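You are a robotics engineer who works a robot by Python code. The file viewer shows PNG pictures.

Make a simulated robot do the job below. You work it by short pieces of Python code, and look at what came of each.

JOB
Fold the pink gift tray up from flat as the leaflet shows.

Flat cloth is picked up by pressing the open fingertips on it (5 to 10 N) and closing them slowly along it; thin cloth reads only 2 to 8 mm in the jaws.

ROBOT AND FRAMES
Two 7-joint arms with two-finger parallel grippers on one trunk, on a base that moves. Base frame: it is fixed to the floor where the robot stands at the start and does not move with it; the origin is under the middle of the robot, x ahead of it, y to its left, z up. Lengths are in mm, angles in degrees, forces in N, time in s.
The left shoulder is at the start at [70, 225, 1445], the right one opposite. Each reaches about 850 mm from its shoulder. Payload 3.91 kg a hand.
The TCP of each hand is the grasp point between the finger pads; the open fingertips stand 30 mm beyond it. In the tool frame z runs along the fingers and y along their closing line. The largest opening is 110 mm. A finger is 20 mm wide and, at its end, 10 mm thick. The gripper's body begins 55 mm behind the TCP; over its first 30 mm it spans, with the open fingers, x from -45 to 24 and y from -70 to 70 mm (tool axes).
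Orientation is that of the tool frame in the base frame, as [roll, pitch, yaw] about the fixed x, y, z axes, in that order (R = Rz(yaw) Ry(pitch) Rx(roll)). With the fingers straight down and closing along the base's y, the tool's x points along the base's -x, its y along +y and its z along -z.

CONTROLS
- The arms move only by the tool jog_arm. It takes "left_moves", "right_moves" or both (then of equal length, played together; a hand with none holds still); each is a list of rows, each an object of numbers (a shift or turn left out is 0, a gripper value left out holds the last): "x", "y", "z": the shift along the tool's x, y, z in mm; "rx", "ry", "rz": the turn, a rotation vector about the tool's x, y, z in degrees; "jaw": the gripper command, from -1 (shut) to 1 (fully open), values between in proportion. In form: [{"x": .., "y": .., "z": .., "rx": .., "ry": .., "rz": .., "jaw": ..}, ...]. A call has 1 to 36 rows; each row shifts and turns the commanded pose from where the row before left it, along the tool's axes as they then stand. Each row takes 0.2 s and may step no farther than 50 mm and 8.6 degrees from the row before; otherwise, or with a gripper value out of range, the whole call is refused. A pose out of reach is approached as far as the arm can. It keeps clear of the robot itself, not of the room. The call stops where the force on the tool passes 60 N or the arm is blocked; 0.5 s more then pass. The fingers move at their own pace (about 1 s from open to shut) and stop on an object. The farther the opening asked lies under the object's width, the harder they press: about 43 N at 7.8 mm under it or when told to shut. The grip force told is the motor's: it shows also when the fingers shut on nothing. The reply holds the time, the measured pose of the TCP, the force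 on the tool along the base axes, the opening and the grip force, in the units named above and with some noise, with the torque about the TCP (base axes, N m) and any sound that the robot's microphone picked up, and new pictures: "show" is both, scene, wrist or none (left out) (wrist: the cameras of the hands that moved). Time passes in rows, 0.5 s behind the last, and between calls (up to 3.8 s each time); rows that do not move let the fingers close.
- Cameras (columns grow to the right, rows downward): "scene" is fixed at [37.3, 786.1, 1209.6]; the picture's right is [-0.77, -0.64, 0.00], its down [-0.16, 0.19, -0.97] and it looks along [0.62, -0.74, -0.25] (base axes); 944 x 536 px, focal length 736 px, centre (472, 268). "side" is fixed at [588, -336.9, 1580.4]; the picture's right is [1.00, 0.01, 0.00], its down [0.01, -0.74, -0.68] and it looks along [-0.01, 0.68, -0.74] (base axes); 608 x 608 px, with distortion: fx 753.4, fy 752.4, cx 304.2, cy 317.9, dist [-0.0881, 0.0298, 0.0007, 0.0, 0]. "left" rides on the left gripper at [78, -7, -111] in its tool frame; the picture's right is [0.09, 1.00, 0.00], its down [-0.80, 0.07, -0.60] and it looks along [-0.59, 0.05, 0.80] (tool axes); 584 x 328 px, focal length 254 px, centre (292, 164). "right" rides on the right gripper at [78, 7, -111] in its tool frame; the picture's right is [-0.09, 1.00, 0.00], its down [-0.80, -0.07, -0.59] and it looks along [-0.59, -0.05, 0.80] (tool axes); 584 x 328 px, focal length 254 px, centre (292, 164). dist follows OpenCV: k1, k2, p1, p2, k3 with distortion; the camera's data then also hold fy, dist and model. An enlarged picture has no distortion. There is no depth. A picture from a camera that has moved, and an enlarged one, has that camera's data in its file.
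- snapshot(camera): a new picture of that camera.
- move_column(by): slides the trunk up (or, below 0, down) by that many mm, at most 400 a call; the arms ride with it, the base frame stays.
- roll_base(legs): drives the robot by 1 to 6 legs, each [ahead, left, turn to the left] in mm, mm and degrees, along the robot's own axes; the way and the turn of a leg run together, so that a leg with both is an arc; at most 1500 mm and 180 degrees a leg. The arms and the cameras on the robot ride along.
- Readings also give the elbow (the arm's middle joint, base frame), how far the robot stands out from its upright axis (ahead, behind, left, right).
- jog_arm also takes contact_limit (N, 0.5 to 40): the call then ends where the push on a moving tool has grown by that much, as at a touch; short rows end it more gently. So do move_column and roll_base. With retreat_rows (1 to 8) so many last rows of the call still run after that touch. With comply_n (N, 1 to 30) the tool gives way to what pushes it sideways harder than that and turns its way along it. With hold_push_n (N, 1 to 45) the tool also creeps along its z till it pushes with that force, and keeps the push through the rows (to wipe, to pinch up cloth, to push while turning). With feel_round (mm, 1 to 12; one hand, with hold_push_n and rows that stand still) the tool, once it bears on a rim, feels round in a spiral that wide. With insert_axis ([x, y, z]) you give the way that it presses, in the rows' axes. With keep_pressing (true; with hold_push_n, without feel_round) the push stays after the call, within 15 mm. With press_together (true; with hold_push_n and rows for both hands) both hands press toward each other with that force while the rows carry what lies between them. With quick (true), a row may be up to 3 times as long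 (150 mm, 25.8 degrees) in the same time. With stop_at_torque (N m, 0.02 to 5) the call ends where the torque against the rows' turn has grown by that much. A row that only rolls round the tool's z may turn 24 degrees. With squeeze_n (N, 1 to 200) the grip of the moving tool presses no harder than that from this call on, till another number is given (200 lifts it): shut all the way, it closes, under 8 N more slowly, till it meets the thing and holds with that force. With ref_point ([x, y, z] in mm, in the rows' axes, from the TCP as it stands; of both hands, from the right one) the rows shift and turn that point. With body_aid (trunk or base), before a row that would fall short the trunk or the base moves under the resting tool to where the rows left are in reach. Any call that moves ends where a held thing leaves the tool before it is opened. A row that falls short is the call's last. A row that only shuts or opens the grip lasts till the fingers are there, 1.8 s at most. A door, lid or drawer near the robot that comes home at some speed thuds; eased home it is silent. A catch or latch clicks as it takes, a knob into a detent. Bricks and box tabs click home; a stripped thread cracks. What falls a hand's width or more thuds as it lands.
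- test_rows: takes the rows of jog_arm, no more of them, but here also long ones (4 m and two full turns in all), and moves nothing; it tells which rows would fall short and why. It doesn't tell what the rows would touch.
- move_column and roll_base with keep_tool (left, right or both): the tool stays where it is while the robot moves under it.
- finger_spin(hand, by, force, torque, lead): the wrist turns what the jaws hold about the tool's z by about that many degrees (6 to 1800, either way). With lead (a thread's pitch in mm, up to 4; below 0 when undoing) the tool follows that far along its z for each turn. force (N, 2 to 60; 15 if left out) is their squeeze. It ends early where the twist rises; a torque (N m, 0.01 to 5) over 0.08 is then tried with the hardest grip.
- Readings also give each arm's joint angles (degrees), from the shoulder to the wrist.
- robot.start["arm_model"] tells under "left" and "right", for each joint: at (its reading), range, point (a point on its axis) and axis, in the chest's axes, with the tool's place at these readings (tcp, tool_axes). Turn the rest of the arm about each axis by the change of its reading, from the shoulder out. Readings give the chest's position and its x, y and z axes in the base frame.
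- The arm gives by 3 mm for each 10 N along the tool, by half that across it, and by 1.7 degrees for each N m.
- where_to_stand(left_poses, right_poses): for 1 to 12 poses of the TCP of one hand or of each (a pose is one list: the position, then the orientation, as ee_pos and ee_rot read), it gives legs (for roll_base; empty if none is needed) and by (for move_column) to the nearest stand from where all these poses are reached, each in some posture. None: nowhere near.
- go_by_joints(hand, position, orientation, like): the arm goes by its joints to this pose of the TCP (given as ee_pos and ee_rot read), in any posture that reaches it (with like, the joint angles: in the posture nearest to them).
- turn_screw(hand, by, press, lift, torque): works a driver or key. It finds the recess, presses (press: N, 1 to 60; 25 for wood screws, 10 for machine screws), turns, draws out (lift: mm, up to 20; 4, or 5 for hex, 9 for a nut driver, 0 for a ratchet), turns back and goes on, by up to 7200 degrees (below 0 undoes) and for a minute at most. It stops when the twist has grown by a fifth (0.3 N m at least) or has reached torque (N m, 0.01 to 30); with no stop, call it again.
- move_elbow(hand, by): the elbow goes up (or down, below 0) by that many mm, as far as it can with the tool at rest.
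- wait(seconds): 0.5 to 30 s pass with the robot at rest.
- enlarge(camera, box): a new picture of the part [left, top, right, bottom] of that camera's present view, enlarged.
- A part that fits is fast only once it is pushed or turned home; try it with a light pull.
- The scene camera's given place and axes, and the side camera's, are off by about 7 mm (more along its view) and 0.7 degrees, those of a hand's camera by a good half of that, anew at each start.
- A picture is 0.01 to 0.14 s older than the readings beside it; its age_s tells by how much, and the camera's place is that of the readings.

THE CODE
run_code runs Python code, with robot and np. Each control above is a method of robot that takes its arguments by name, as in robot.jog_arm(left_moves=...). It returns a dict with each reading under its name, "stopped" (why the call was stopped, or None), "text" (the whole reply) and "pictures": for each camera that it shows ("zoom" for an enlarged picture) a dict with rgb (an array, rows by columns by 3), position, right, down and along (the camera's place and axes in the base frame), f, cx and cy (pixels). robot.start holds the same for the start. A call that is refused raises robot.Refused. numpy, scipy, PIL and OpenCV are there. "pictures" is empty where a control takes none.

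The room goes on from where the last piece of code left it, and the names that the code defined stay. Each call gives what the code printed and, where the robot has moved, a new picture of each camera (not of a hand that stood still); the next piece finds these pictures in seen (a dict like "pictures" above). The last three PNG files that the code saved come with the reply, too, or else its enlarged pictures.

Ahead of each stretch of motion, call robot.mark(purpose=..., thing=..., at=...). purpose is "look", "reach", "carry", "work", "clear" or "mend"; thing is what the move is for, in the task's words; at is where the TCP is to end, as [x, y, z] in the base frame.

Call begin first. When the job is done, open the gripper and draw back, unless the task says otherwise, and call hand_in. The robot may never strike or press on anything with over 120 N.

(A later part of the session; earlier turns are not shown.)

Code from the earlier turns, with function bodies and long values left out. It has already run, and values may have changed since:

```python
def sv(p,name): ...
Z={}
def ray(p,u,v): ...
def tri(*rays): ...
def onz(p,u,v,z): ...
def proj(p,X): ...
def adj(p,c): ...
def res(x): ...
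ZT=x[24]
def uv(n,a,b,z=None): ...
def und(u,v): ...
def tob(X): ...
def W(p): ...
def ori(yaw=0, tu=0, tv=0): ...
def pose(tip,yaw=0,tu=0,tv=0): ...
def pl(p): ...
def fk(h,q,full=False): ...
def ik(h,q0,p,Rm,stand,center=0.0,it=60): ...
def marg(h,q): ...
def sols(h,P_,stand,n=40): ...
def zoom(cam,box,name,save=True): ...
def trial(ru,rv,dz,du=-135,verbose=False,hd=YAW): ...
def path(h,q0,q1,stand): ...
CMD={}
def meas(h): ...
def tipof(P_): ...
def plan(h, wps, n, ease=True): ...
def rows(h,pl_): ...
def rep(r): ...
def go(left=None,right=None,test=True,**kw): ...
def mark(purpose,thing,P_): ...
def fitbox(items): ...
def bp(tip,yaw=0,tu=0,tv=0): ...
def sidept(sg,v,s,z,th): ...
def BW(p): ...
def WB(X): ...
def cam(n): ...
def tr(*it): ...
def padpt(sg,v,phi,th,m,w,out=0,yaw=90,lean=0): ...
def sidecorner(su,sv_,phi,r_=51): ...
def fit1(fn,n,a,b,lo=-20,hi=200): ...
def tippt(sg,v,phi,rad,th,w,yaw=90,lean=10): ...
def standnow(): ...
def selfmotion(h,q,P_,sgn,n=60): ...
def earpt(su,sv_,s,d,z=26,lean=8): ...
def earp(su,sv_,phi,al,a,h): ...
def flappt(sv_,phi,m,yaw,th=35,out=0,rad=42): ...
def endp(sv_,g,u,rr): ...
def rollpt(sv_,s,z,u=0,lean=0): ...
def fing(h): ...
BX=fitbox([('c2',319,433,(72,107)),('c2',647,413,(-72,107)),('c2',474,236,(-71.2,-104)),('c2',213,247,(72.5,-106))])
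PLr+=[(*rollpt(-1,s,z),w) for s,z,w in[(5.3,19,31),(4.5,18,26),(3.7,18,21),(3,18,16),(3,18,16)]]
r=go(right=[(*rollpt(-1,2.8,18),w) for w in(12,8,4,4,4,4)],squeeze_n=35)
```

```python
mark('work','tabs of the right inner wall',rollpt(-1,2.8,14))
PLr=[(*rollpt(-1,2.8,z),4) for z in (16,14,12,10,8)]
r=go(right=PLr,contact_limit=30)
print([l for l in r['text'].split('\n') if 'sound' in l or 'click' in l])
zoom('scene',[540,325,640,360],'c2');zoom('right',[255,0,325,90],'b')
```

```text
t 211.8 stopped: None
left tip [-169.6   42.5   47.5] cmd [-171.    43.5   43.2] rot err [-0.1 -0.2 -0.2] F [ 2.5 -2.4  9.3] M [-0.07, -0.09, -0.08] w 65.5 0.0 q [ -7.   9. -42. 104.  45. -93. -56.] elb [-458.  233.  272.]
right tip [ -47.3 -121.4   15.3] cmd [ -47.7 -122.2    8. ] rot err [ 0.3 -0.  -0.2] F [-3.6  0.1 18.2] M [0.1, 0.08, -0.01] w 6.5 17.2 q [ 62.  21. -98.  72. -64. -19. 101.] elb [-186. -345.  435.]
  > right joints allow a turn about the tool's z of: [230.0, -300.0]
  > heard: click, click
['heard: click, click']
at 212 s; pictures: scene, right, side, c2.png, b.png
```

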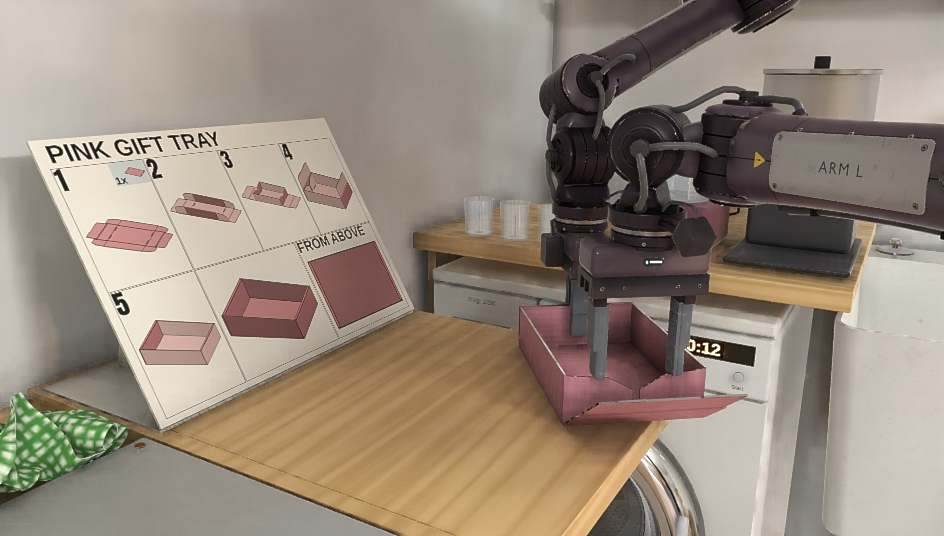

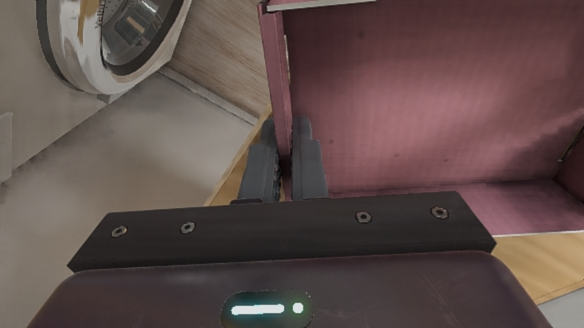

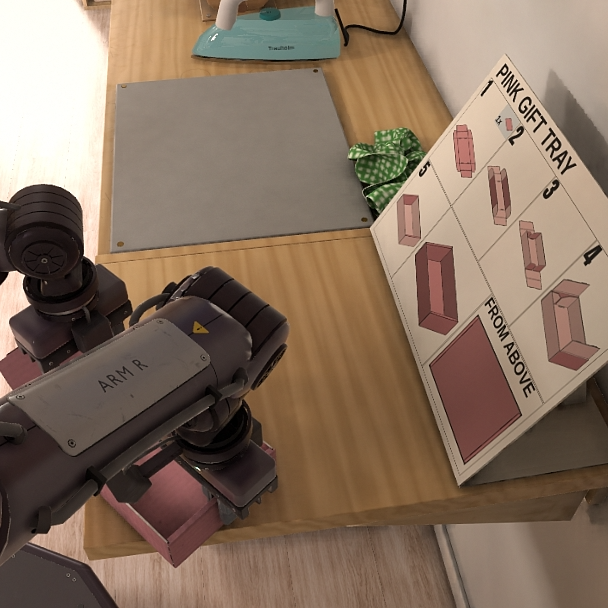

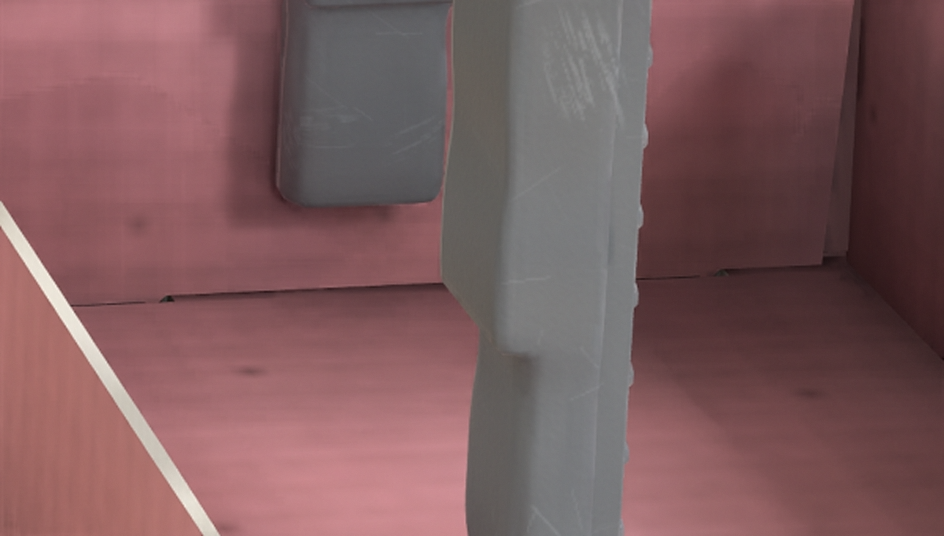

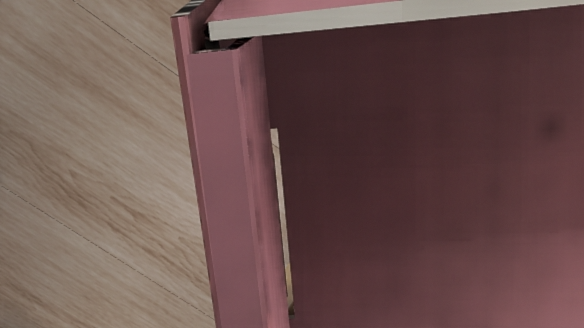

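```python
BX_old=BX.copy();BX_new=np.array([-32,12,15.])
PR0=rollpt(-1,2.8,14.3);PL0=bp([0,103.5,62],-90);PL1=bp([0,112,95],-90)
BX=BX_new.copy();PR1=rollpt(-1,2.8,14.3);PR2=rollpt(-1,2.8,11)
for yw in (0,-180):
    PLl=plan('left',[(PL0,66),(PL1,66),(bp([-40,190,98],(-68+yw)/2,0,6),36),(bp([0,240,90],yw,0,12),36),(bp([0,232,20],yw,0,18),36),(bp([0,200,50],yw,0,10),36),(bp([0,140,96],yw),36),(bp([0,105,85],yw),36),(bp([0,95,58],yw),36),(bp([0,103,10],yw),36)],36)
    print(yw,robot.test_rows(left_moves=rows('left',PLl))['text'])
print(robot.test_rows(right_moves=rows('right',plan('right',[(PR0,4),(PR1,4),(PR2,4)],16)))['text'])
BX=BX_old.copy()
```

```text
0 left hand would fall short: row 17, 18, 20, 21, 24, 25, 26, 27, 28, 29, 30, 31 (row 17: the arm would meet the robot's body; short by 11.0 mm and 6.0 degrees; another posture of the arm reaches the last pose; with body_aid the robot looks for a place from which the rows are in reach)
-180 left hand would fall short: row 18, 19, 20, 21, 22, 23 (row 18: the arm would meet the robot's body; short by 11.0 mm and 12.0 degrees; another posture of the arm reaches the last pose; with body_aid the robot looks for a place from which the rows are in reach)
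every row is in reach
at 212 s; pictures: scene, side
```

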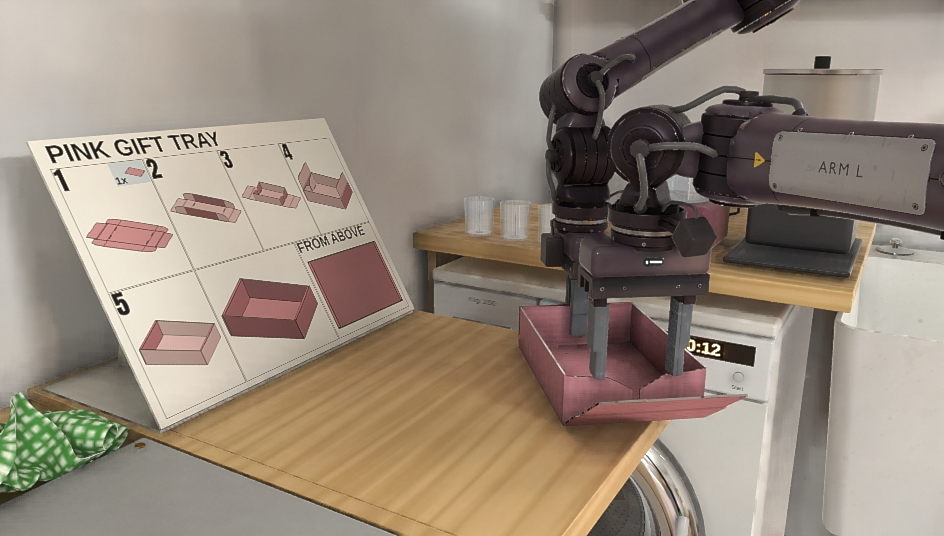

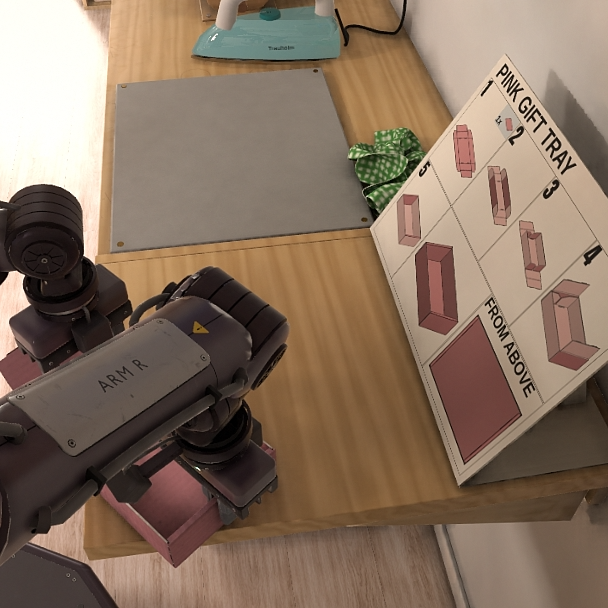

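```python
for bx in ([-32,12,15.],[-35,14,24.]):
  BX=np.array(bx)
  for ln in (14,9,0):
    yw=-180
    PLl=plan('left',[(PL0,66),(PL1,66),(bp([-30,190,98],(-53-bx[2]+yw)/2,0,ln/3),36),(bp([0,243,90],yw,0,ln*.6),36),(bp([0,232,20],yw,0,ln),36),(bp([0,200,50],yw,0,ln*.7),36),(bp([0,140,96],yw),36),(bp([0,105,85],yw),36),(bp([0,95,58],yw),36),(bp([0,103,10],yw),36)],36)
    print(bx,ln,robot.test_rows(left_moves=rows('left',PLl))['text'][:170])
BX=BX_old.copy()
```

```text
[-32, 12, 15.0] 14 left hand would fall short: row 19, 20, 21, 22, 23 (row 19: the arm would meet the robot's body; short by 6.0 mm and 9.0 degrees; another posture of the arm reaches the l
[-32, 12, 15.0] 9 every row is in reach
[-32, 12, 15.0] 0 every row is in reach
[-35, 14, 24.0] 14 left hand would fall short: row 18, 19, 20, 21, 22, 23 (row 18: the arm would meet the robot's body; short by 4.0 mm and 7.0 degrees; another posture of the arm reaches t
[-35, 14, 24.0] 9 left hand would fall short: row 19, 20, 21, 22 (row 19: the arm would meet the robot's body; short by 7.0 mm and 1.0 degrees; another posture of the arm reaches the last 
[-35, 14, 24.0] 0 every row is in reach
at 212 s; pictures: scene, side
```

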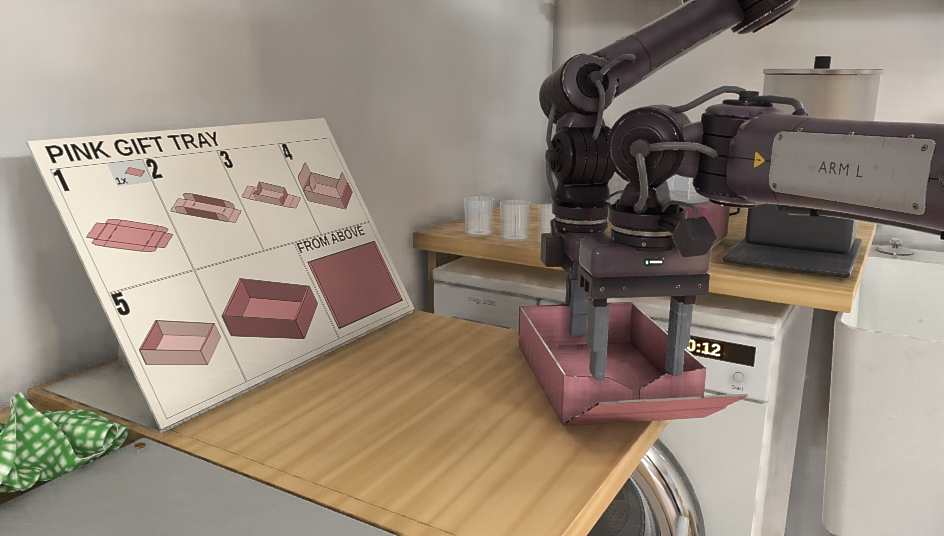

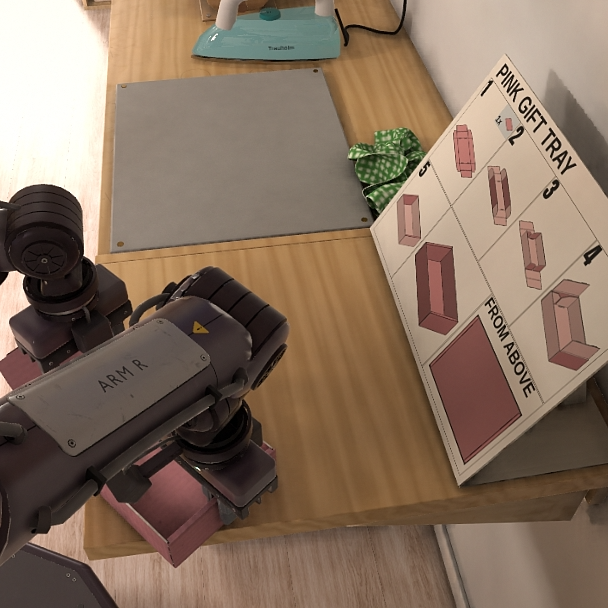

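```python
BX=np.array([-25,3,8.])
PR1=rollpt(-1,2.8,14.3);PR2=rollpt(-1,2.8,11)
def rollL(s,z,lean=0,u=0): return bp([u,106-s,z],-180,0,lean)
PLl=plan('left',[(PL0,66,1.5),(PL1,66),(bp([-50,185,98],-118,0,3),36),(rollL(-140,88,6),36)],26)
a=plan('right',[(PR0,4)],5);sav=CMD['right'];CMD['right']=PR0
PLr=a+plan('right',[(PR1,4)],18)+[(*rollpt(-1,2.8,z),4) for z in(13,11.5,11)];CMD['right']=sav
mark('carry','pink gift tray',PR2)
r=go(left=PLl,right=PLr)
zoom('scene',[380,240,720,490],'c2');zoom('side',[60,260,380,580],'a')
```

```text
t 218.2 stopped: None
left tip [-60.4 245.3  89. ] cmd [-59.2 246.6  88. ] rot err [ 0.2 -0.2  0.1] F [ 0.3 -0.1  0.8] M [0.03, 0.01, 0.02] w 35.8 0.1 q [   3.  -10.   24.   98.  -28. -100. -168.] elb [-402.  154.  277.]
right tip [-10.  -99.4  15.2] cmd [-10.6 -99.2  11. ] rot err [-0.3 -0.  -0. ] F [-0.9 -0.3 11.9] M [-0.1, 0.04, 0.06] w 6.2 16.0 q [ 59.  14. -90.  58. -66. -21. 122.] elb [-183. -303.  420.]
  > left joints allow a turn about the tool's z of: [0.0, -170.0]
  > right joints allow a turn about the tool's z of: [180.0, -330.0]
at 218 s; pictures: scene, right, left, side, c2.png, a.png
```

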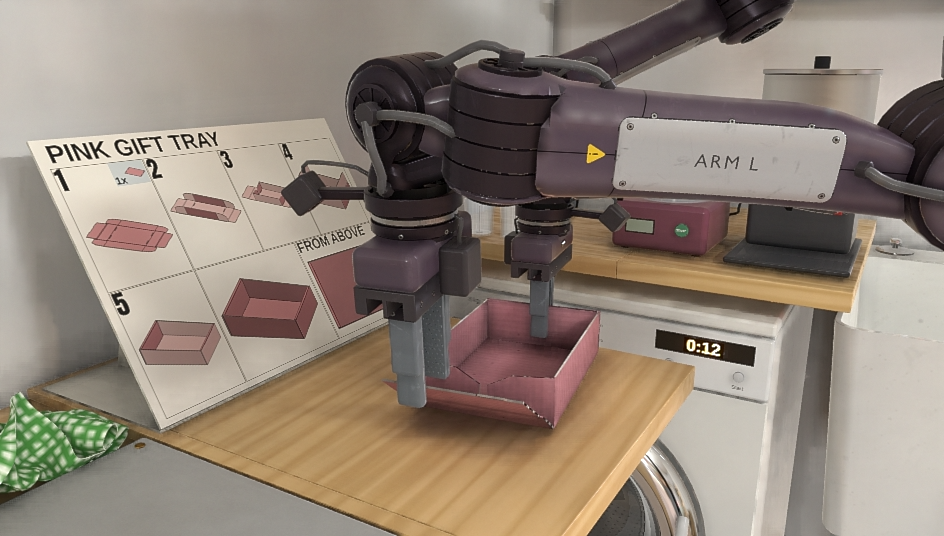

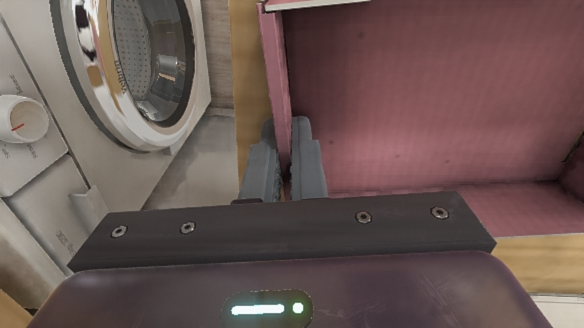

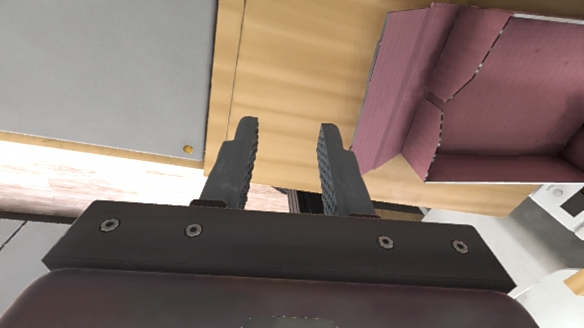

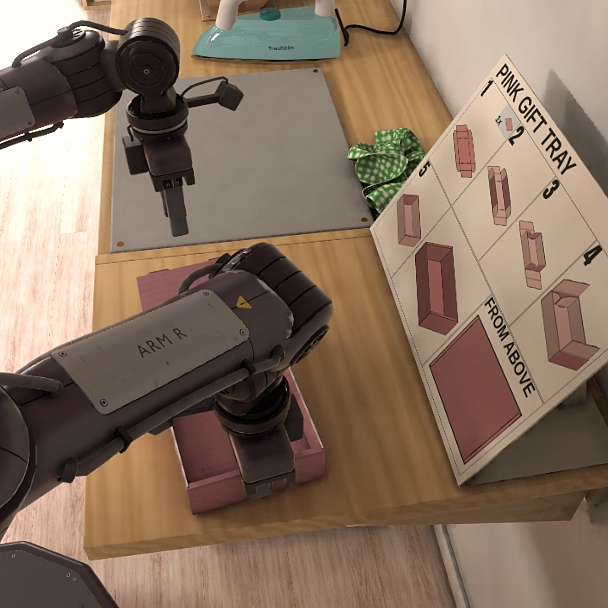

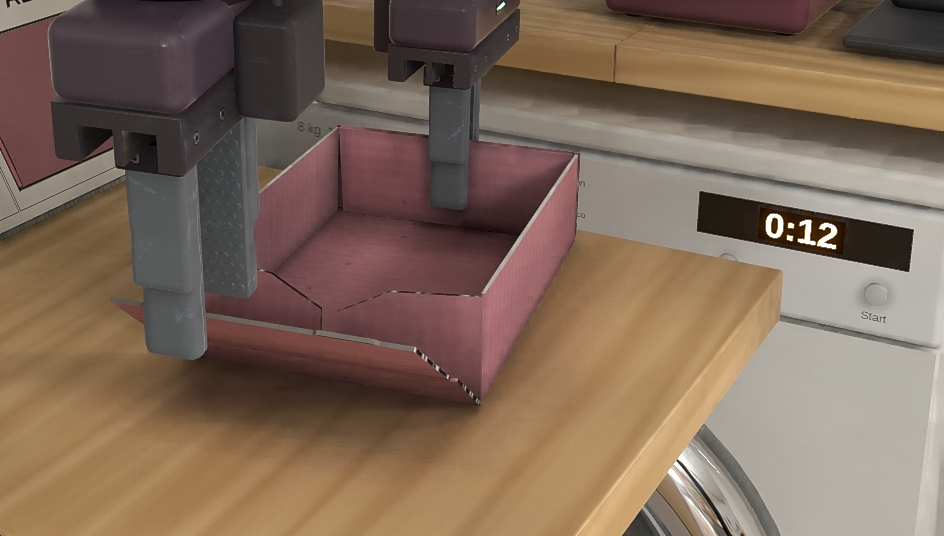

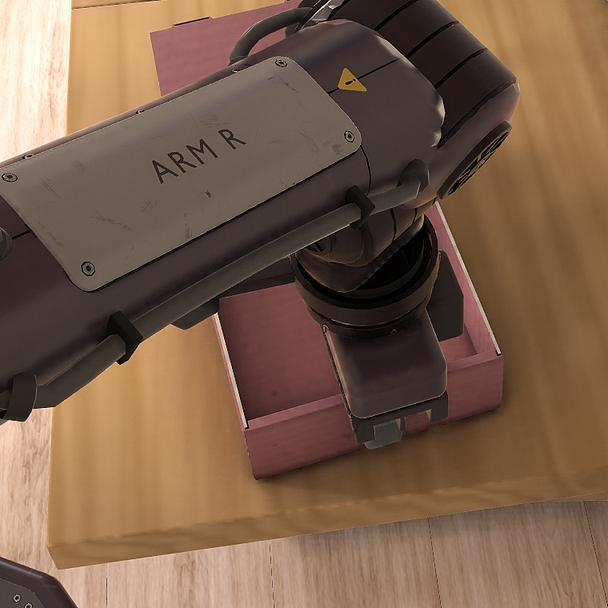

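```python
Z['l1']=seen['left']
BX=fitbox([('c2',480,402,(-72,107)),('a',255,478,(-72,-107)),('a',501,407,(72,-107)),('c2',342,210,(66,-100))])
print(tr(('c2',415,348),('a',150,32)),tr(('c2',415,348),('l1',354,177)),tr(('c2',111,300),('l1',387,12)))
print(fit1(lambda g:endp(1,g,-65.7,107.2),'c2',415,348),fit1(lambda f:sidecorner(-1,1,f),'c2',483,295),fit1(lambda f:sidecorner(1,-1,f),'c2',337,127),fit1(lambda f:sidecorner(1,-1,f),'a',499,353),fit1(lambda f:sidecorner(-1,-1,f),'a',245,428))
print(WB(uv('l1',402,153)[1]),WB(uv('l1',461,5)[1]),WB(uv('l1',425,182,ZT+50.4)[1]),WB(uv('l1',513,14,ZT+50.4)[1]))
```

```text
box [-23.    2.6] 8.07 res [1.  1.7 0.9 1.8]
(array([-66.8, 192.2,  63.9]), 0.4) (array([-63. , 179.5,  56.9]), 0.7) (array([ 65.4, 193.8,  63.1]), 0.7)
(36.75, 3.5) (90.5, 0.9) (90.5, 0.9) (92.0, 3.1) (90.5, 1.2)
[-72.4 102.9   0. ] [ 71.9 106.3   0. ] [-72.7 102.3  50.4] [ 71.4 103.4  50.4]
at 218 s; pictures: none, as the robot has not moved
```

```python
CMD['left']=meas('left')
mark('work','left end wall and its inner wall',rollL(-17,87))
wp=[(rollL(-126,45,7),36,.7),(rollL(-117,24,7),36),(rollL(-92,38,6),36),(rollL(-66,62,3),36),(rollL(-46,80,1),36),(rollL(-30,88),36),(rollL(-17,87),36)]
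print(robot.test_rows(left_moves=rows('left',plan('left',wp+[(rollL(-4,79),36),(rollL(10,58),36),(rollL(3,10),36)],36)))['text'])
r=go(left=plan('left',wp,22))
zoom('scene',[380,240,680,450],'c2');zoom('left',[200,0,460,200],'b')
```

```text
every row is in reach
t 223.0 stopped: None
left tip [-39.9 125.2  86. ] cmd [-40.2 124.4  87. ] rot err [-0.5  0.3  0.2] F [0.2 2.4 1.3] M [0.04, 0.01, 0.0] w 35.6 0.0 q [   5.   -6.   -1.   93.  -32. -100. -139.] elb [-388.  169.  275.]
right tip [-10.  -99.5  15.1] cmd [-10.6 -99.2  11. ] rot err [-0.1  0.1 -0.1] F [-0.9 -0.8 11.8] M [0.08, 0.05, 0.02] w 6.2 15.2 q [ 59.  14. -90.  58. -66. -21. 122.] elb [-182. -302.  418.]
  > left joints allow a turn about the tool's z of: [50.0, -140.0]
at 223 s; pictures: scene, left, side, c2.png, b.png
```

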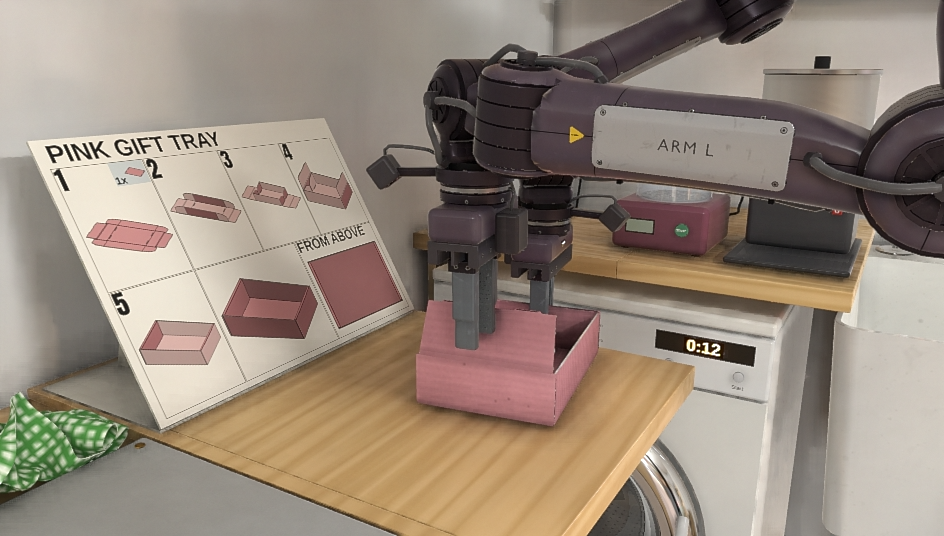

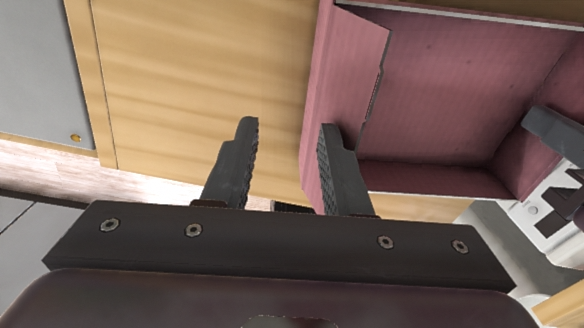

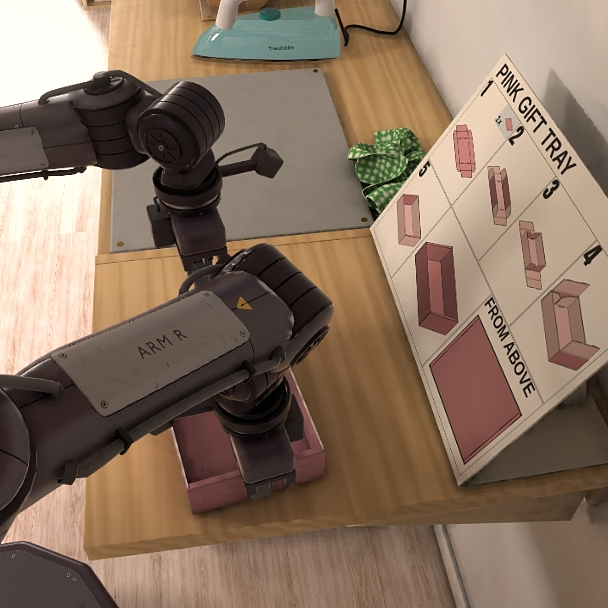

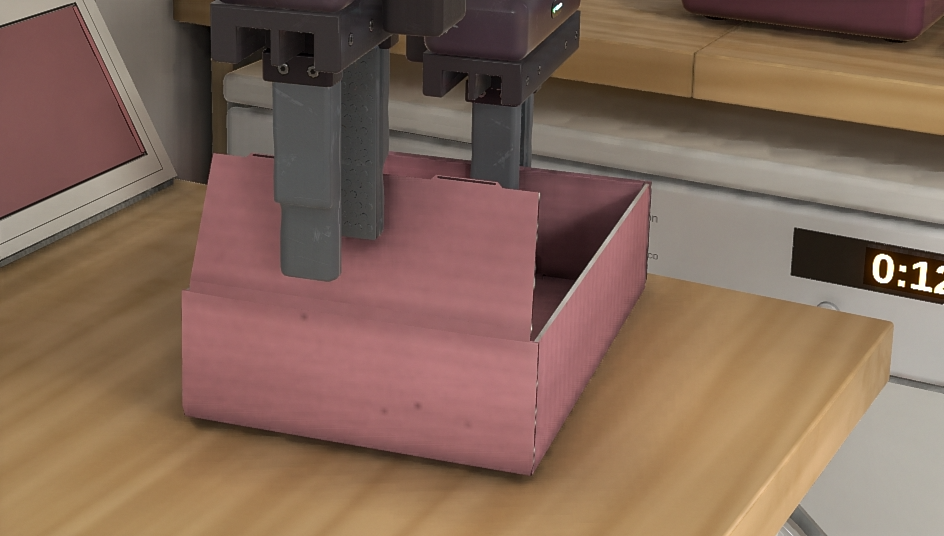

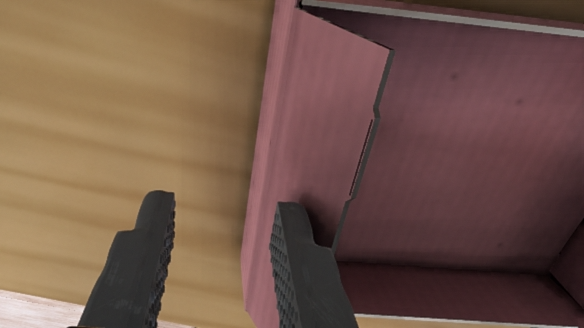

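```python
print(proj(cam('c2'),BW([-72,107,0])))
r=go(left=plan('left',[(rollL(-3,80),36),(rollL(8,68),36),(rollL(11,57.5),36)],7))
zoom('scene',[380,240,680,450],'c2');zoom('left',[200,0,460,200],'b')
```

```text
[530.5 480.1]
t 224.7 stopped: None
left tip [-35.6  97.7  57.3] cmd [-36.3  96.7  57.5] rot err [-0.4  0.2  0. ] F [-0.3  1.4  0.7] M [-0.0, 0.03, 0.0] w 35.7 0.0 q [   7.   -3.   -7.   86.  -30.  -94. -135.] elb [-380.  178.  275.]
right tip [ -9.9 -99.5  15.1] cmd [-10.6 -99.2  11. ] rot err [-0.2  0.1 -0.1] F [-0.1 -1.  12. ] M [-0.05, 0.01, 0.01] w 6.2 15.5 q [ 59.  14. -90.  58. -66. -21. 122.] elb [-181. -304.  419.]
  > left joints allow a turn about the tool's z of: [80.0, -160.0]
at 225 s; pictures: scene, left, side, c2.png, b.png
```

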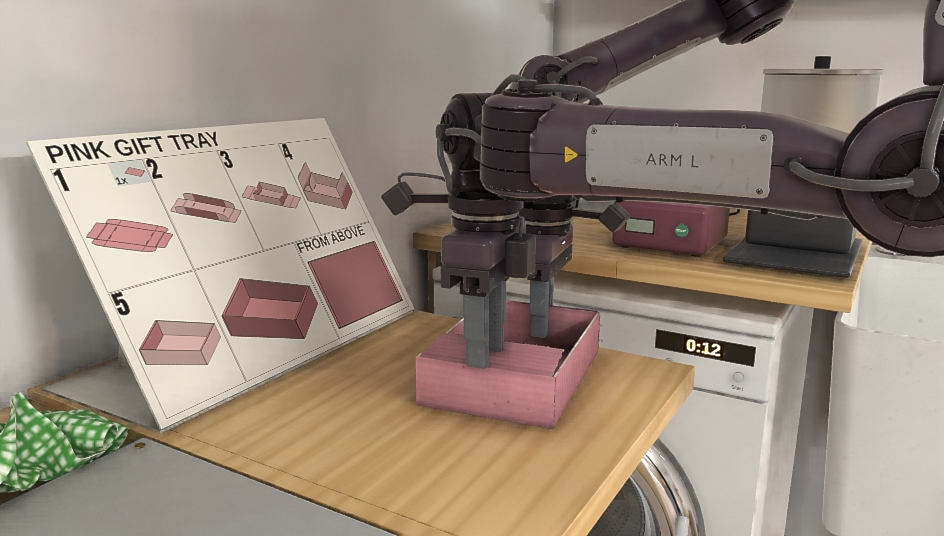

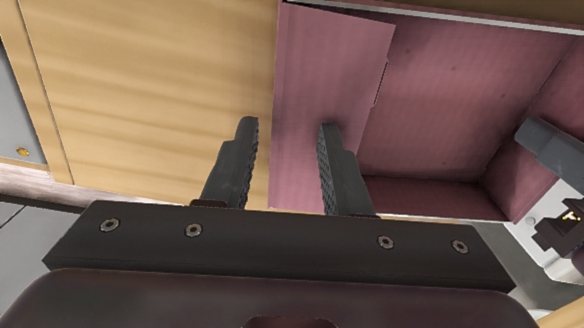

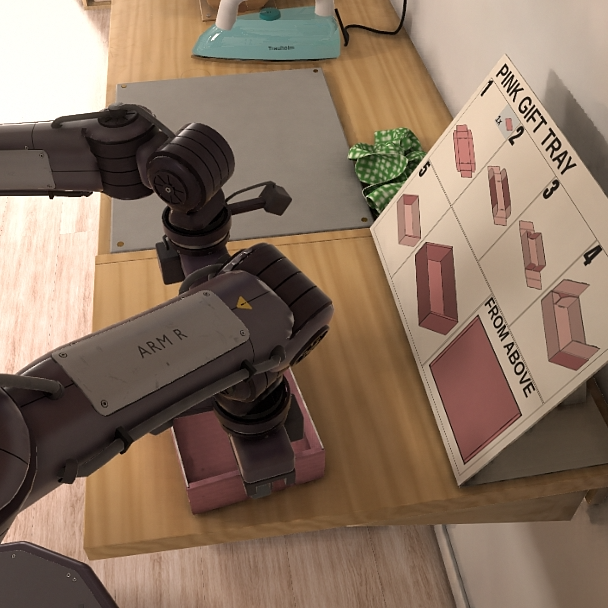

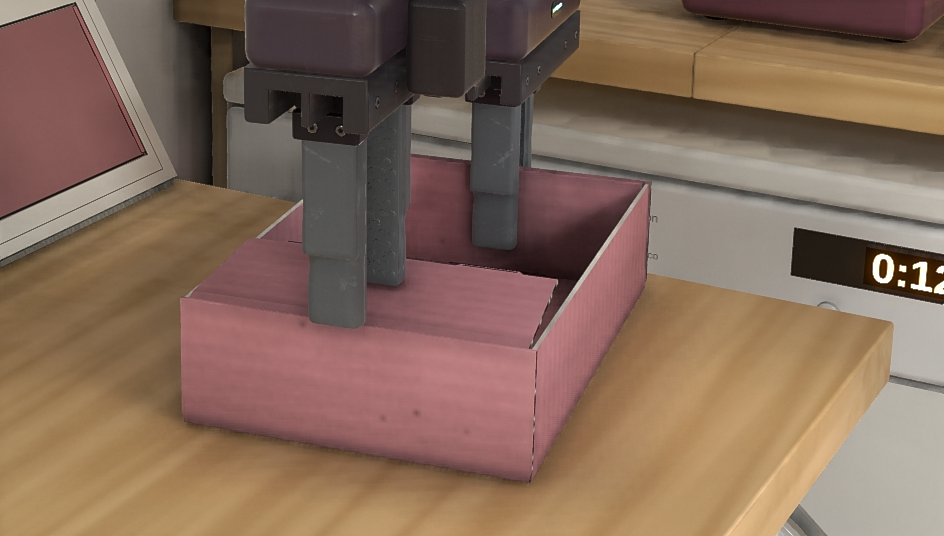

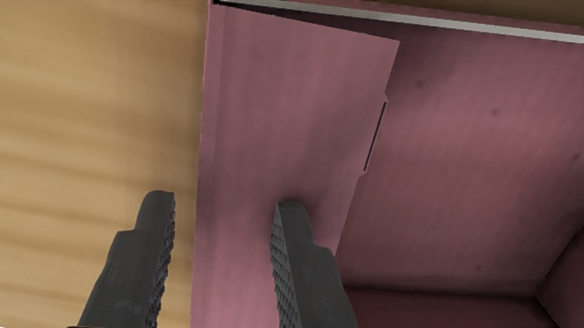

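```python
mark('work','inner wall at the left end',rollL(2.8,18))
PLl=plan('left',[(rollL(10,46),36),(rollL(9,32),36),(rollL(8,20),36)],7)
PLl+=[(*rollL(s,z),w) for s,z,w in[(7.7,19,31),(7.4,18,26),(7,18,21),(6.5,18,16),(5,18,12),(3.8,18,8),(3,18,4),(3,18,4),(3,18,4)]]
r=go(left=PLl,squeeze_n=35)
zoom('scene',[380,240,680,450],'c2');zoom('left',[200,0,460,200],'b')
if r['left_gripper_width']<7.5 and not r['stopped']:
    mark('work','tabs of the left inner wall',rollL(3,14))
    r=go(left=[(*rollL(3,z),4) for z in (16,14,12,10,8)],contact_limit=30)
    zoom('right',[440,40,584,220],'b2')
```

```text
t 229.3 stopped: None
left tip [-37.4 105.5  18. ] cmd [-37.4 104.6  18. ] rot err [-0.1  0.2  0.1] F [0.8 1.4 4.4] M [0.03, -0.06, -0.03] w 5.8 13.3 q [   7.    0.   -9.   80.  -30.  -87. -133.] elb [-379.  198.  278.]
right tip [ -9.7 -99.4  15. ] cmd [-10.6 -99.2  11. ] rot err [-0.2 -0.  -0.1] F [-0.  -0.7 11.9] M [-0.04, 0.02, 0.03] w 6.2 15.9 q [ 59.  14. -90.  58. -66. -21. 122.] elb [-181. -304.  419.]
  > left joints allow a turn about the tool's z of: [160.0, -180.0]
t 230.7 stopped: None
left tip [-37.  105.4  15.3] cmd [-37.4 104.6   8. ] rot err [0.2 0.  0. ] F [-3.4  5.4 17.6] M [0.22, 0.02, -0.01] w 6.5 16.6 q [   8.    1.  -10.   79.  -29.  -86. -133.] elb [-377.  198.  278.]
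right tip [ -9.6 -99.3  15. ] cmd [-10.6 -99.2  11. ] rot err [-0.2 -0.2 -0.1] F [ 2.3 -1.1 10.1] M [-0.06, 0.05, 0.02] w 6.2 15.7 q [ 59.  14. -90.  57. -66. -21. 122.] elb [-186. -304.  422.]
  > left joints allow a turn about the tool's z of: [160.0, -160.0]
  > heard: click, click
at 231 s; pictures: scene, left, side, c2.png, b.png, b2.png
```

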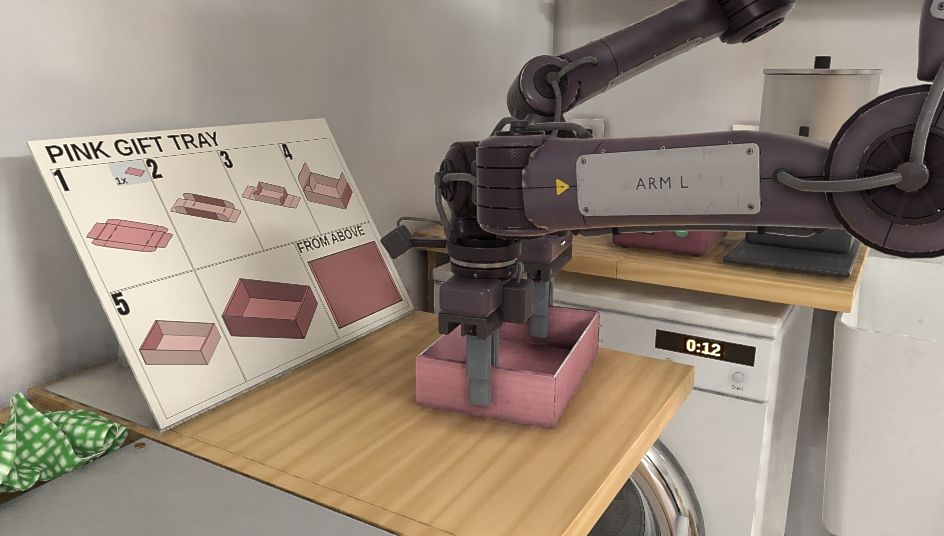

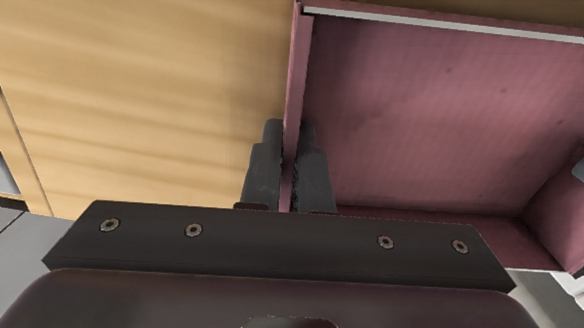

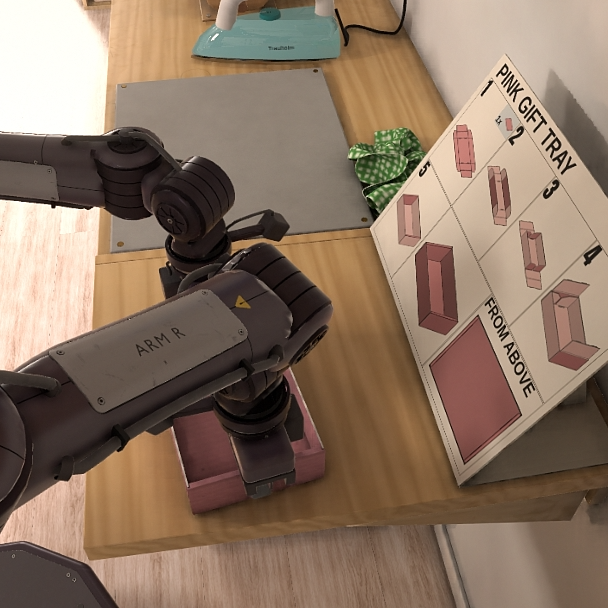

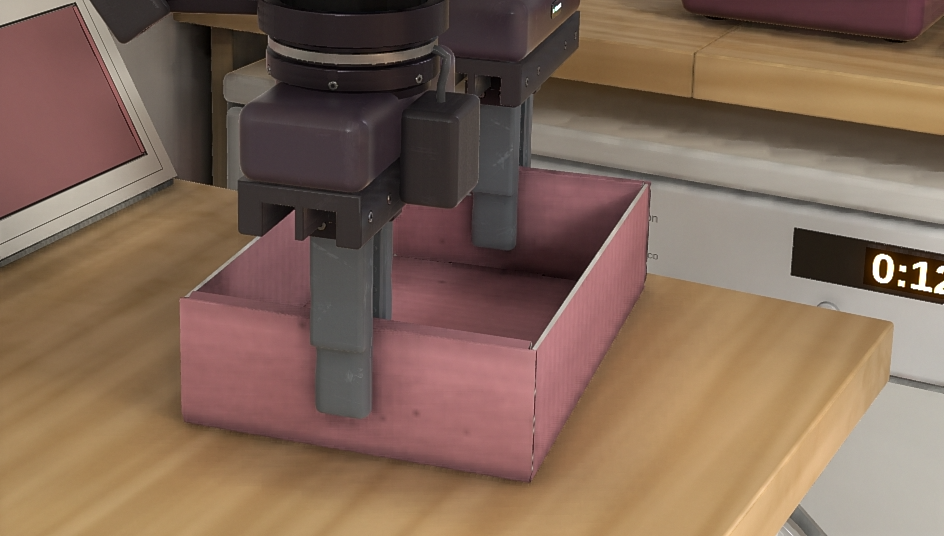

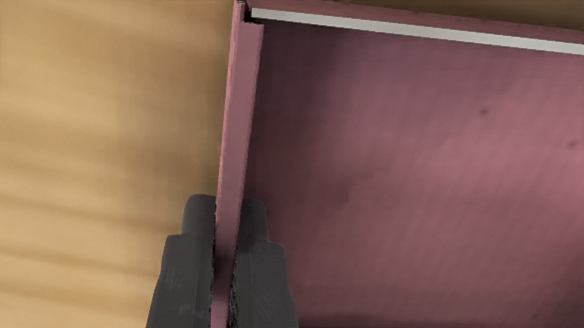

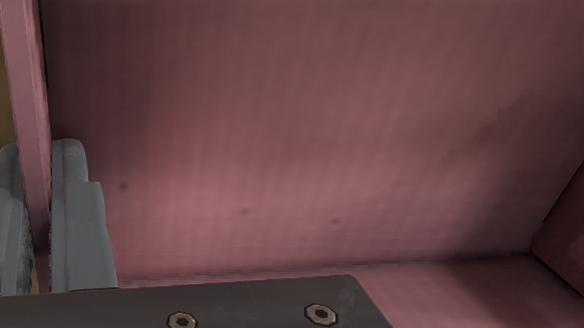

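```python
rep(robot.wait(seconds=8))
mark('clear','pink gift tray',rollL(3,120))
pR,RR=CMD['right']
r=go(left=[(*rollL(3,z),w) for z,w in[(11,4),(13,32),(13,32),(13,32),(13,32)]],right=[(pR+[0,0,dz],RR,w) for dz,w in[(1,4),(2,32),(2,32),(2,32),(2,32)]])
zoom('scene',[380,240,680,450],'c2');zoom('side',[150,400,350,540],'a')
```

```text
t 238.7 stopped: None
left tip [-35.9 105.1  14.7] cmd [-37.4 104.6   8. ] rot err [ 0.1  0.  -0.1] F [-2.   4.1 16.2] M [0.16, 0.05, -0.03] w 6.4 14.8 q [   8.    1.  -10.   79.  -29.  -86. -133.] elb [-377.  198.  278.]
right tip [ -9.6 -99.6  15. ] cmd [-10.6 -99.2  11. ] rot err [-0.2 -0.2 -0.1] F [ 1.  -0.8 10. ] M [-0.06, 0.04, -0.02] w 6.2 15.8 q [ 59.  14. -90.  58. -66. -21. 122.] elb [-186. -304.  422.]
t 240.4 stopped: None
left tip [-38.6 103.   10.9] cmd [-37.4 104.6  13. ] rot err [-0.2  0.6 -0.1] F [ 0.7  0.3 -0.5] M [-0.02, -0.01, 0.0] w 32.4 0.0 q [   7.    0.  -10.   79.  -30.  -86. -133.] elb [-376.  196.  275.]
right tip [  -9.4 -100.5   13.2] cmd [-10.6 -99.2  13. ] rot err [-0.2 -0.2 -0.1] F [-0.2  0.1  0.2] M [0.02, 0.04, 0.0] w 32.1 0.0 q [ 59.  14. -90.  59. -66. -22. 122.] elb [-184. -308.  417.]
  > left joints allow a turn about the tool's z of: [160.0, -170.0]
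  > right joints allow a turn about the tool's z of: [180.0, -330.0]
at 240 s; pictures: scene, right, left, side, c2.png, a.png
```

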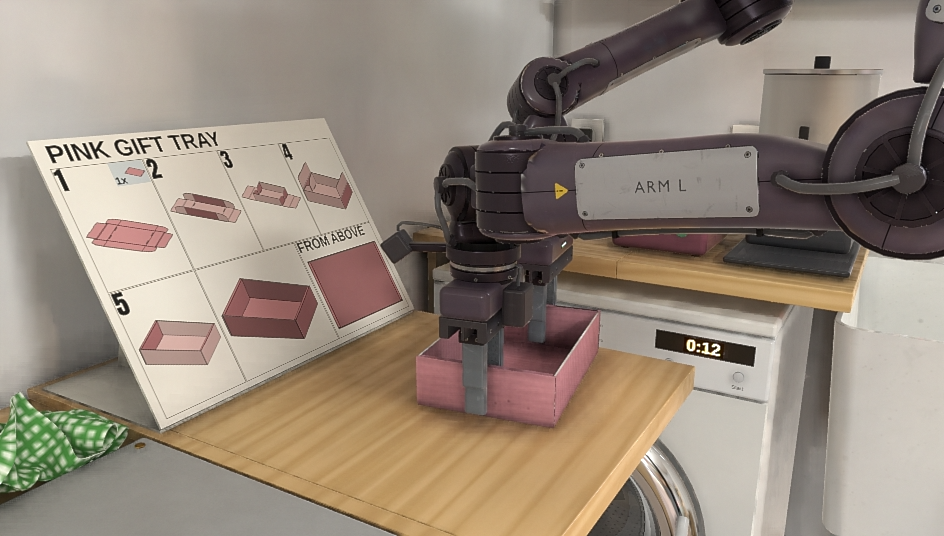

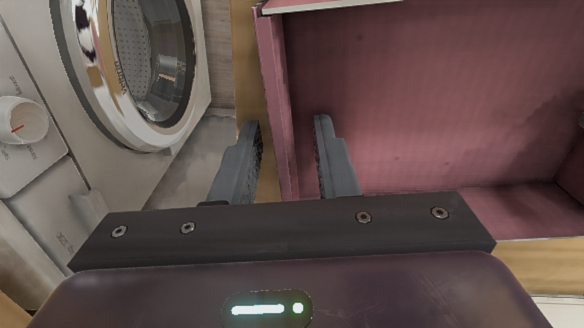

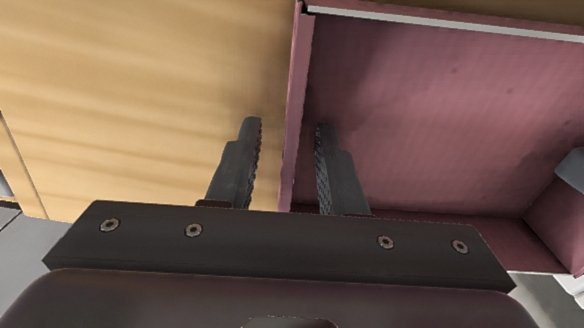

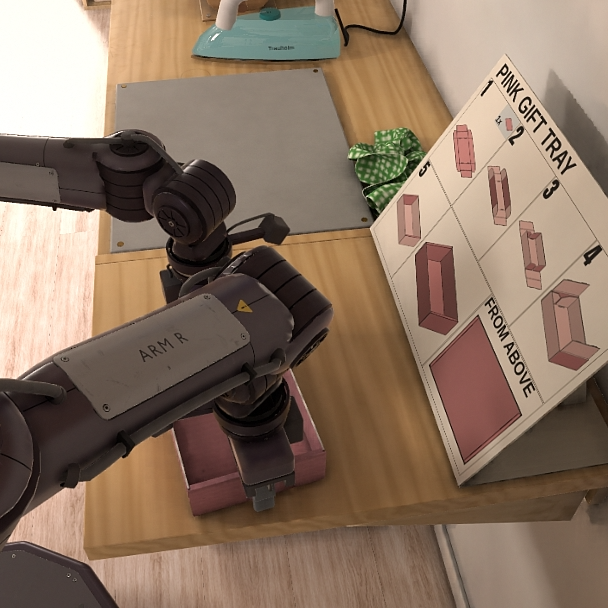

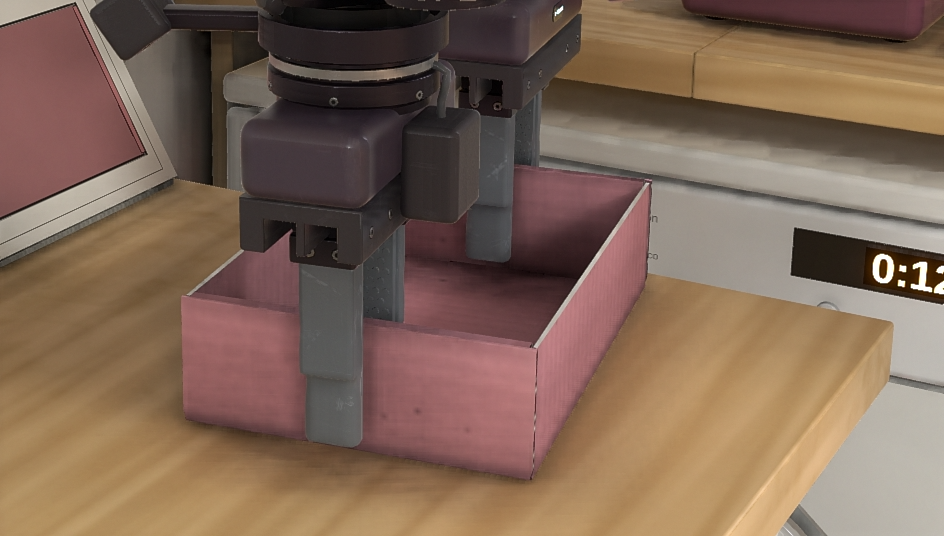

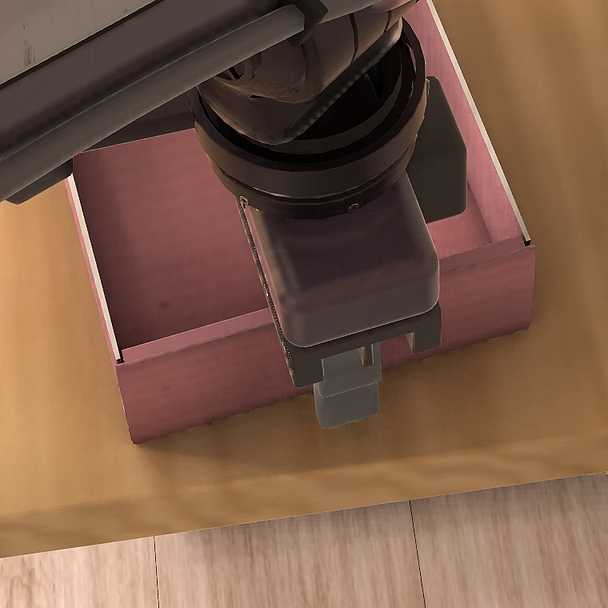

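```python
PE=pose([-160,215,135],-160,-6)
mark('clear','pink gift tray',PE)
r=go(left=plan('left',[(rollL(3,72),32),(PE,110)],13),right=plan('right',[((pR+[0,0,61],RR),32),(pose([-170,-135,125],15,-6),110)],13))
rep(robot.wait(seconds=5))
zoom('scene',[390,280,630,440],'c2');zoom('side',[120,300,350,530],'a')
```

```text
t 243.9 stopped: None
left tip [-159.   217.4  134.3] cmd [-160.  215.  135.] rot err [0.  0.1 0.1] F [ 0.4 -0.3 -0.8] M [0.04, 0.04, 0.01] w 109.5 0.1 q [ -22.   -9.   11.  127.  -20.  -98. -154.] elb [-531.  153.  290.]
right tip [-169.8 -135.8  125.5] cmd [-170. -135.  125.] rot err [-0.1  0.2 -0.3] F [0.1 0.8 0.3] M [-0.03, 0.01, 0.03] w 109.8 0.0 q [  71.   37. -102.  119.  -75.  -31.  155.] elb [-204. -413.  481.]
  > left joints allow a turn about the tool's z of: [0.0, -140.0]
  > right joints allow a turn about the tool's z of: [20.0, -340.0]
t 248.9 stopped: None
left tip [-159.1  217.3  134.3] cmd [-160.  215.  135.] rot err [0.1 0.2 0.1] F [ 0.5 -0.3 -0.3] M [-0.01, 0.0, -0.03] w 109.5 0.1 q [ -22.   -9.   11.  127.  -20.  -98. -154.] elb [-531.  153.  290.]
right tip [-171.4 -136.4  123. ] cmd [-170. -135.  125.] rot err [ 0.1 -0.1 -0.4] F [ 0.5  0.3 -0.1] M [0.02, -0.01, 0.03] w 109.8 0.0 q [  70.   37. -102.  119.  -75.  -31.  155.] elb [-202. -417.  482.]
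at 249 s; pictures: scene, right, left, side, c2.png, a.png
```

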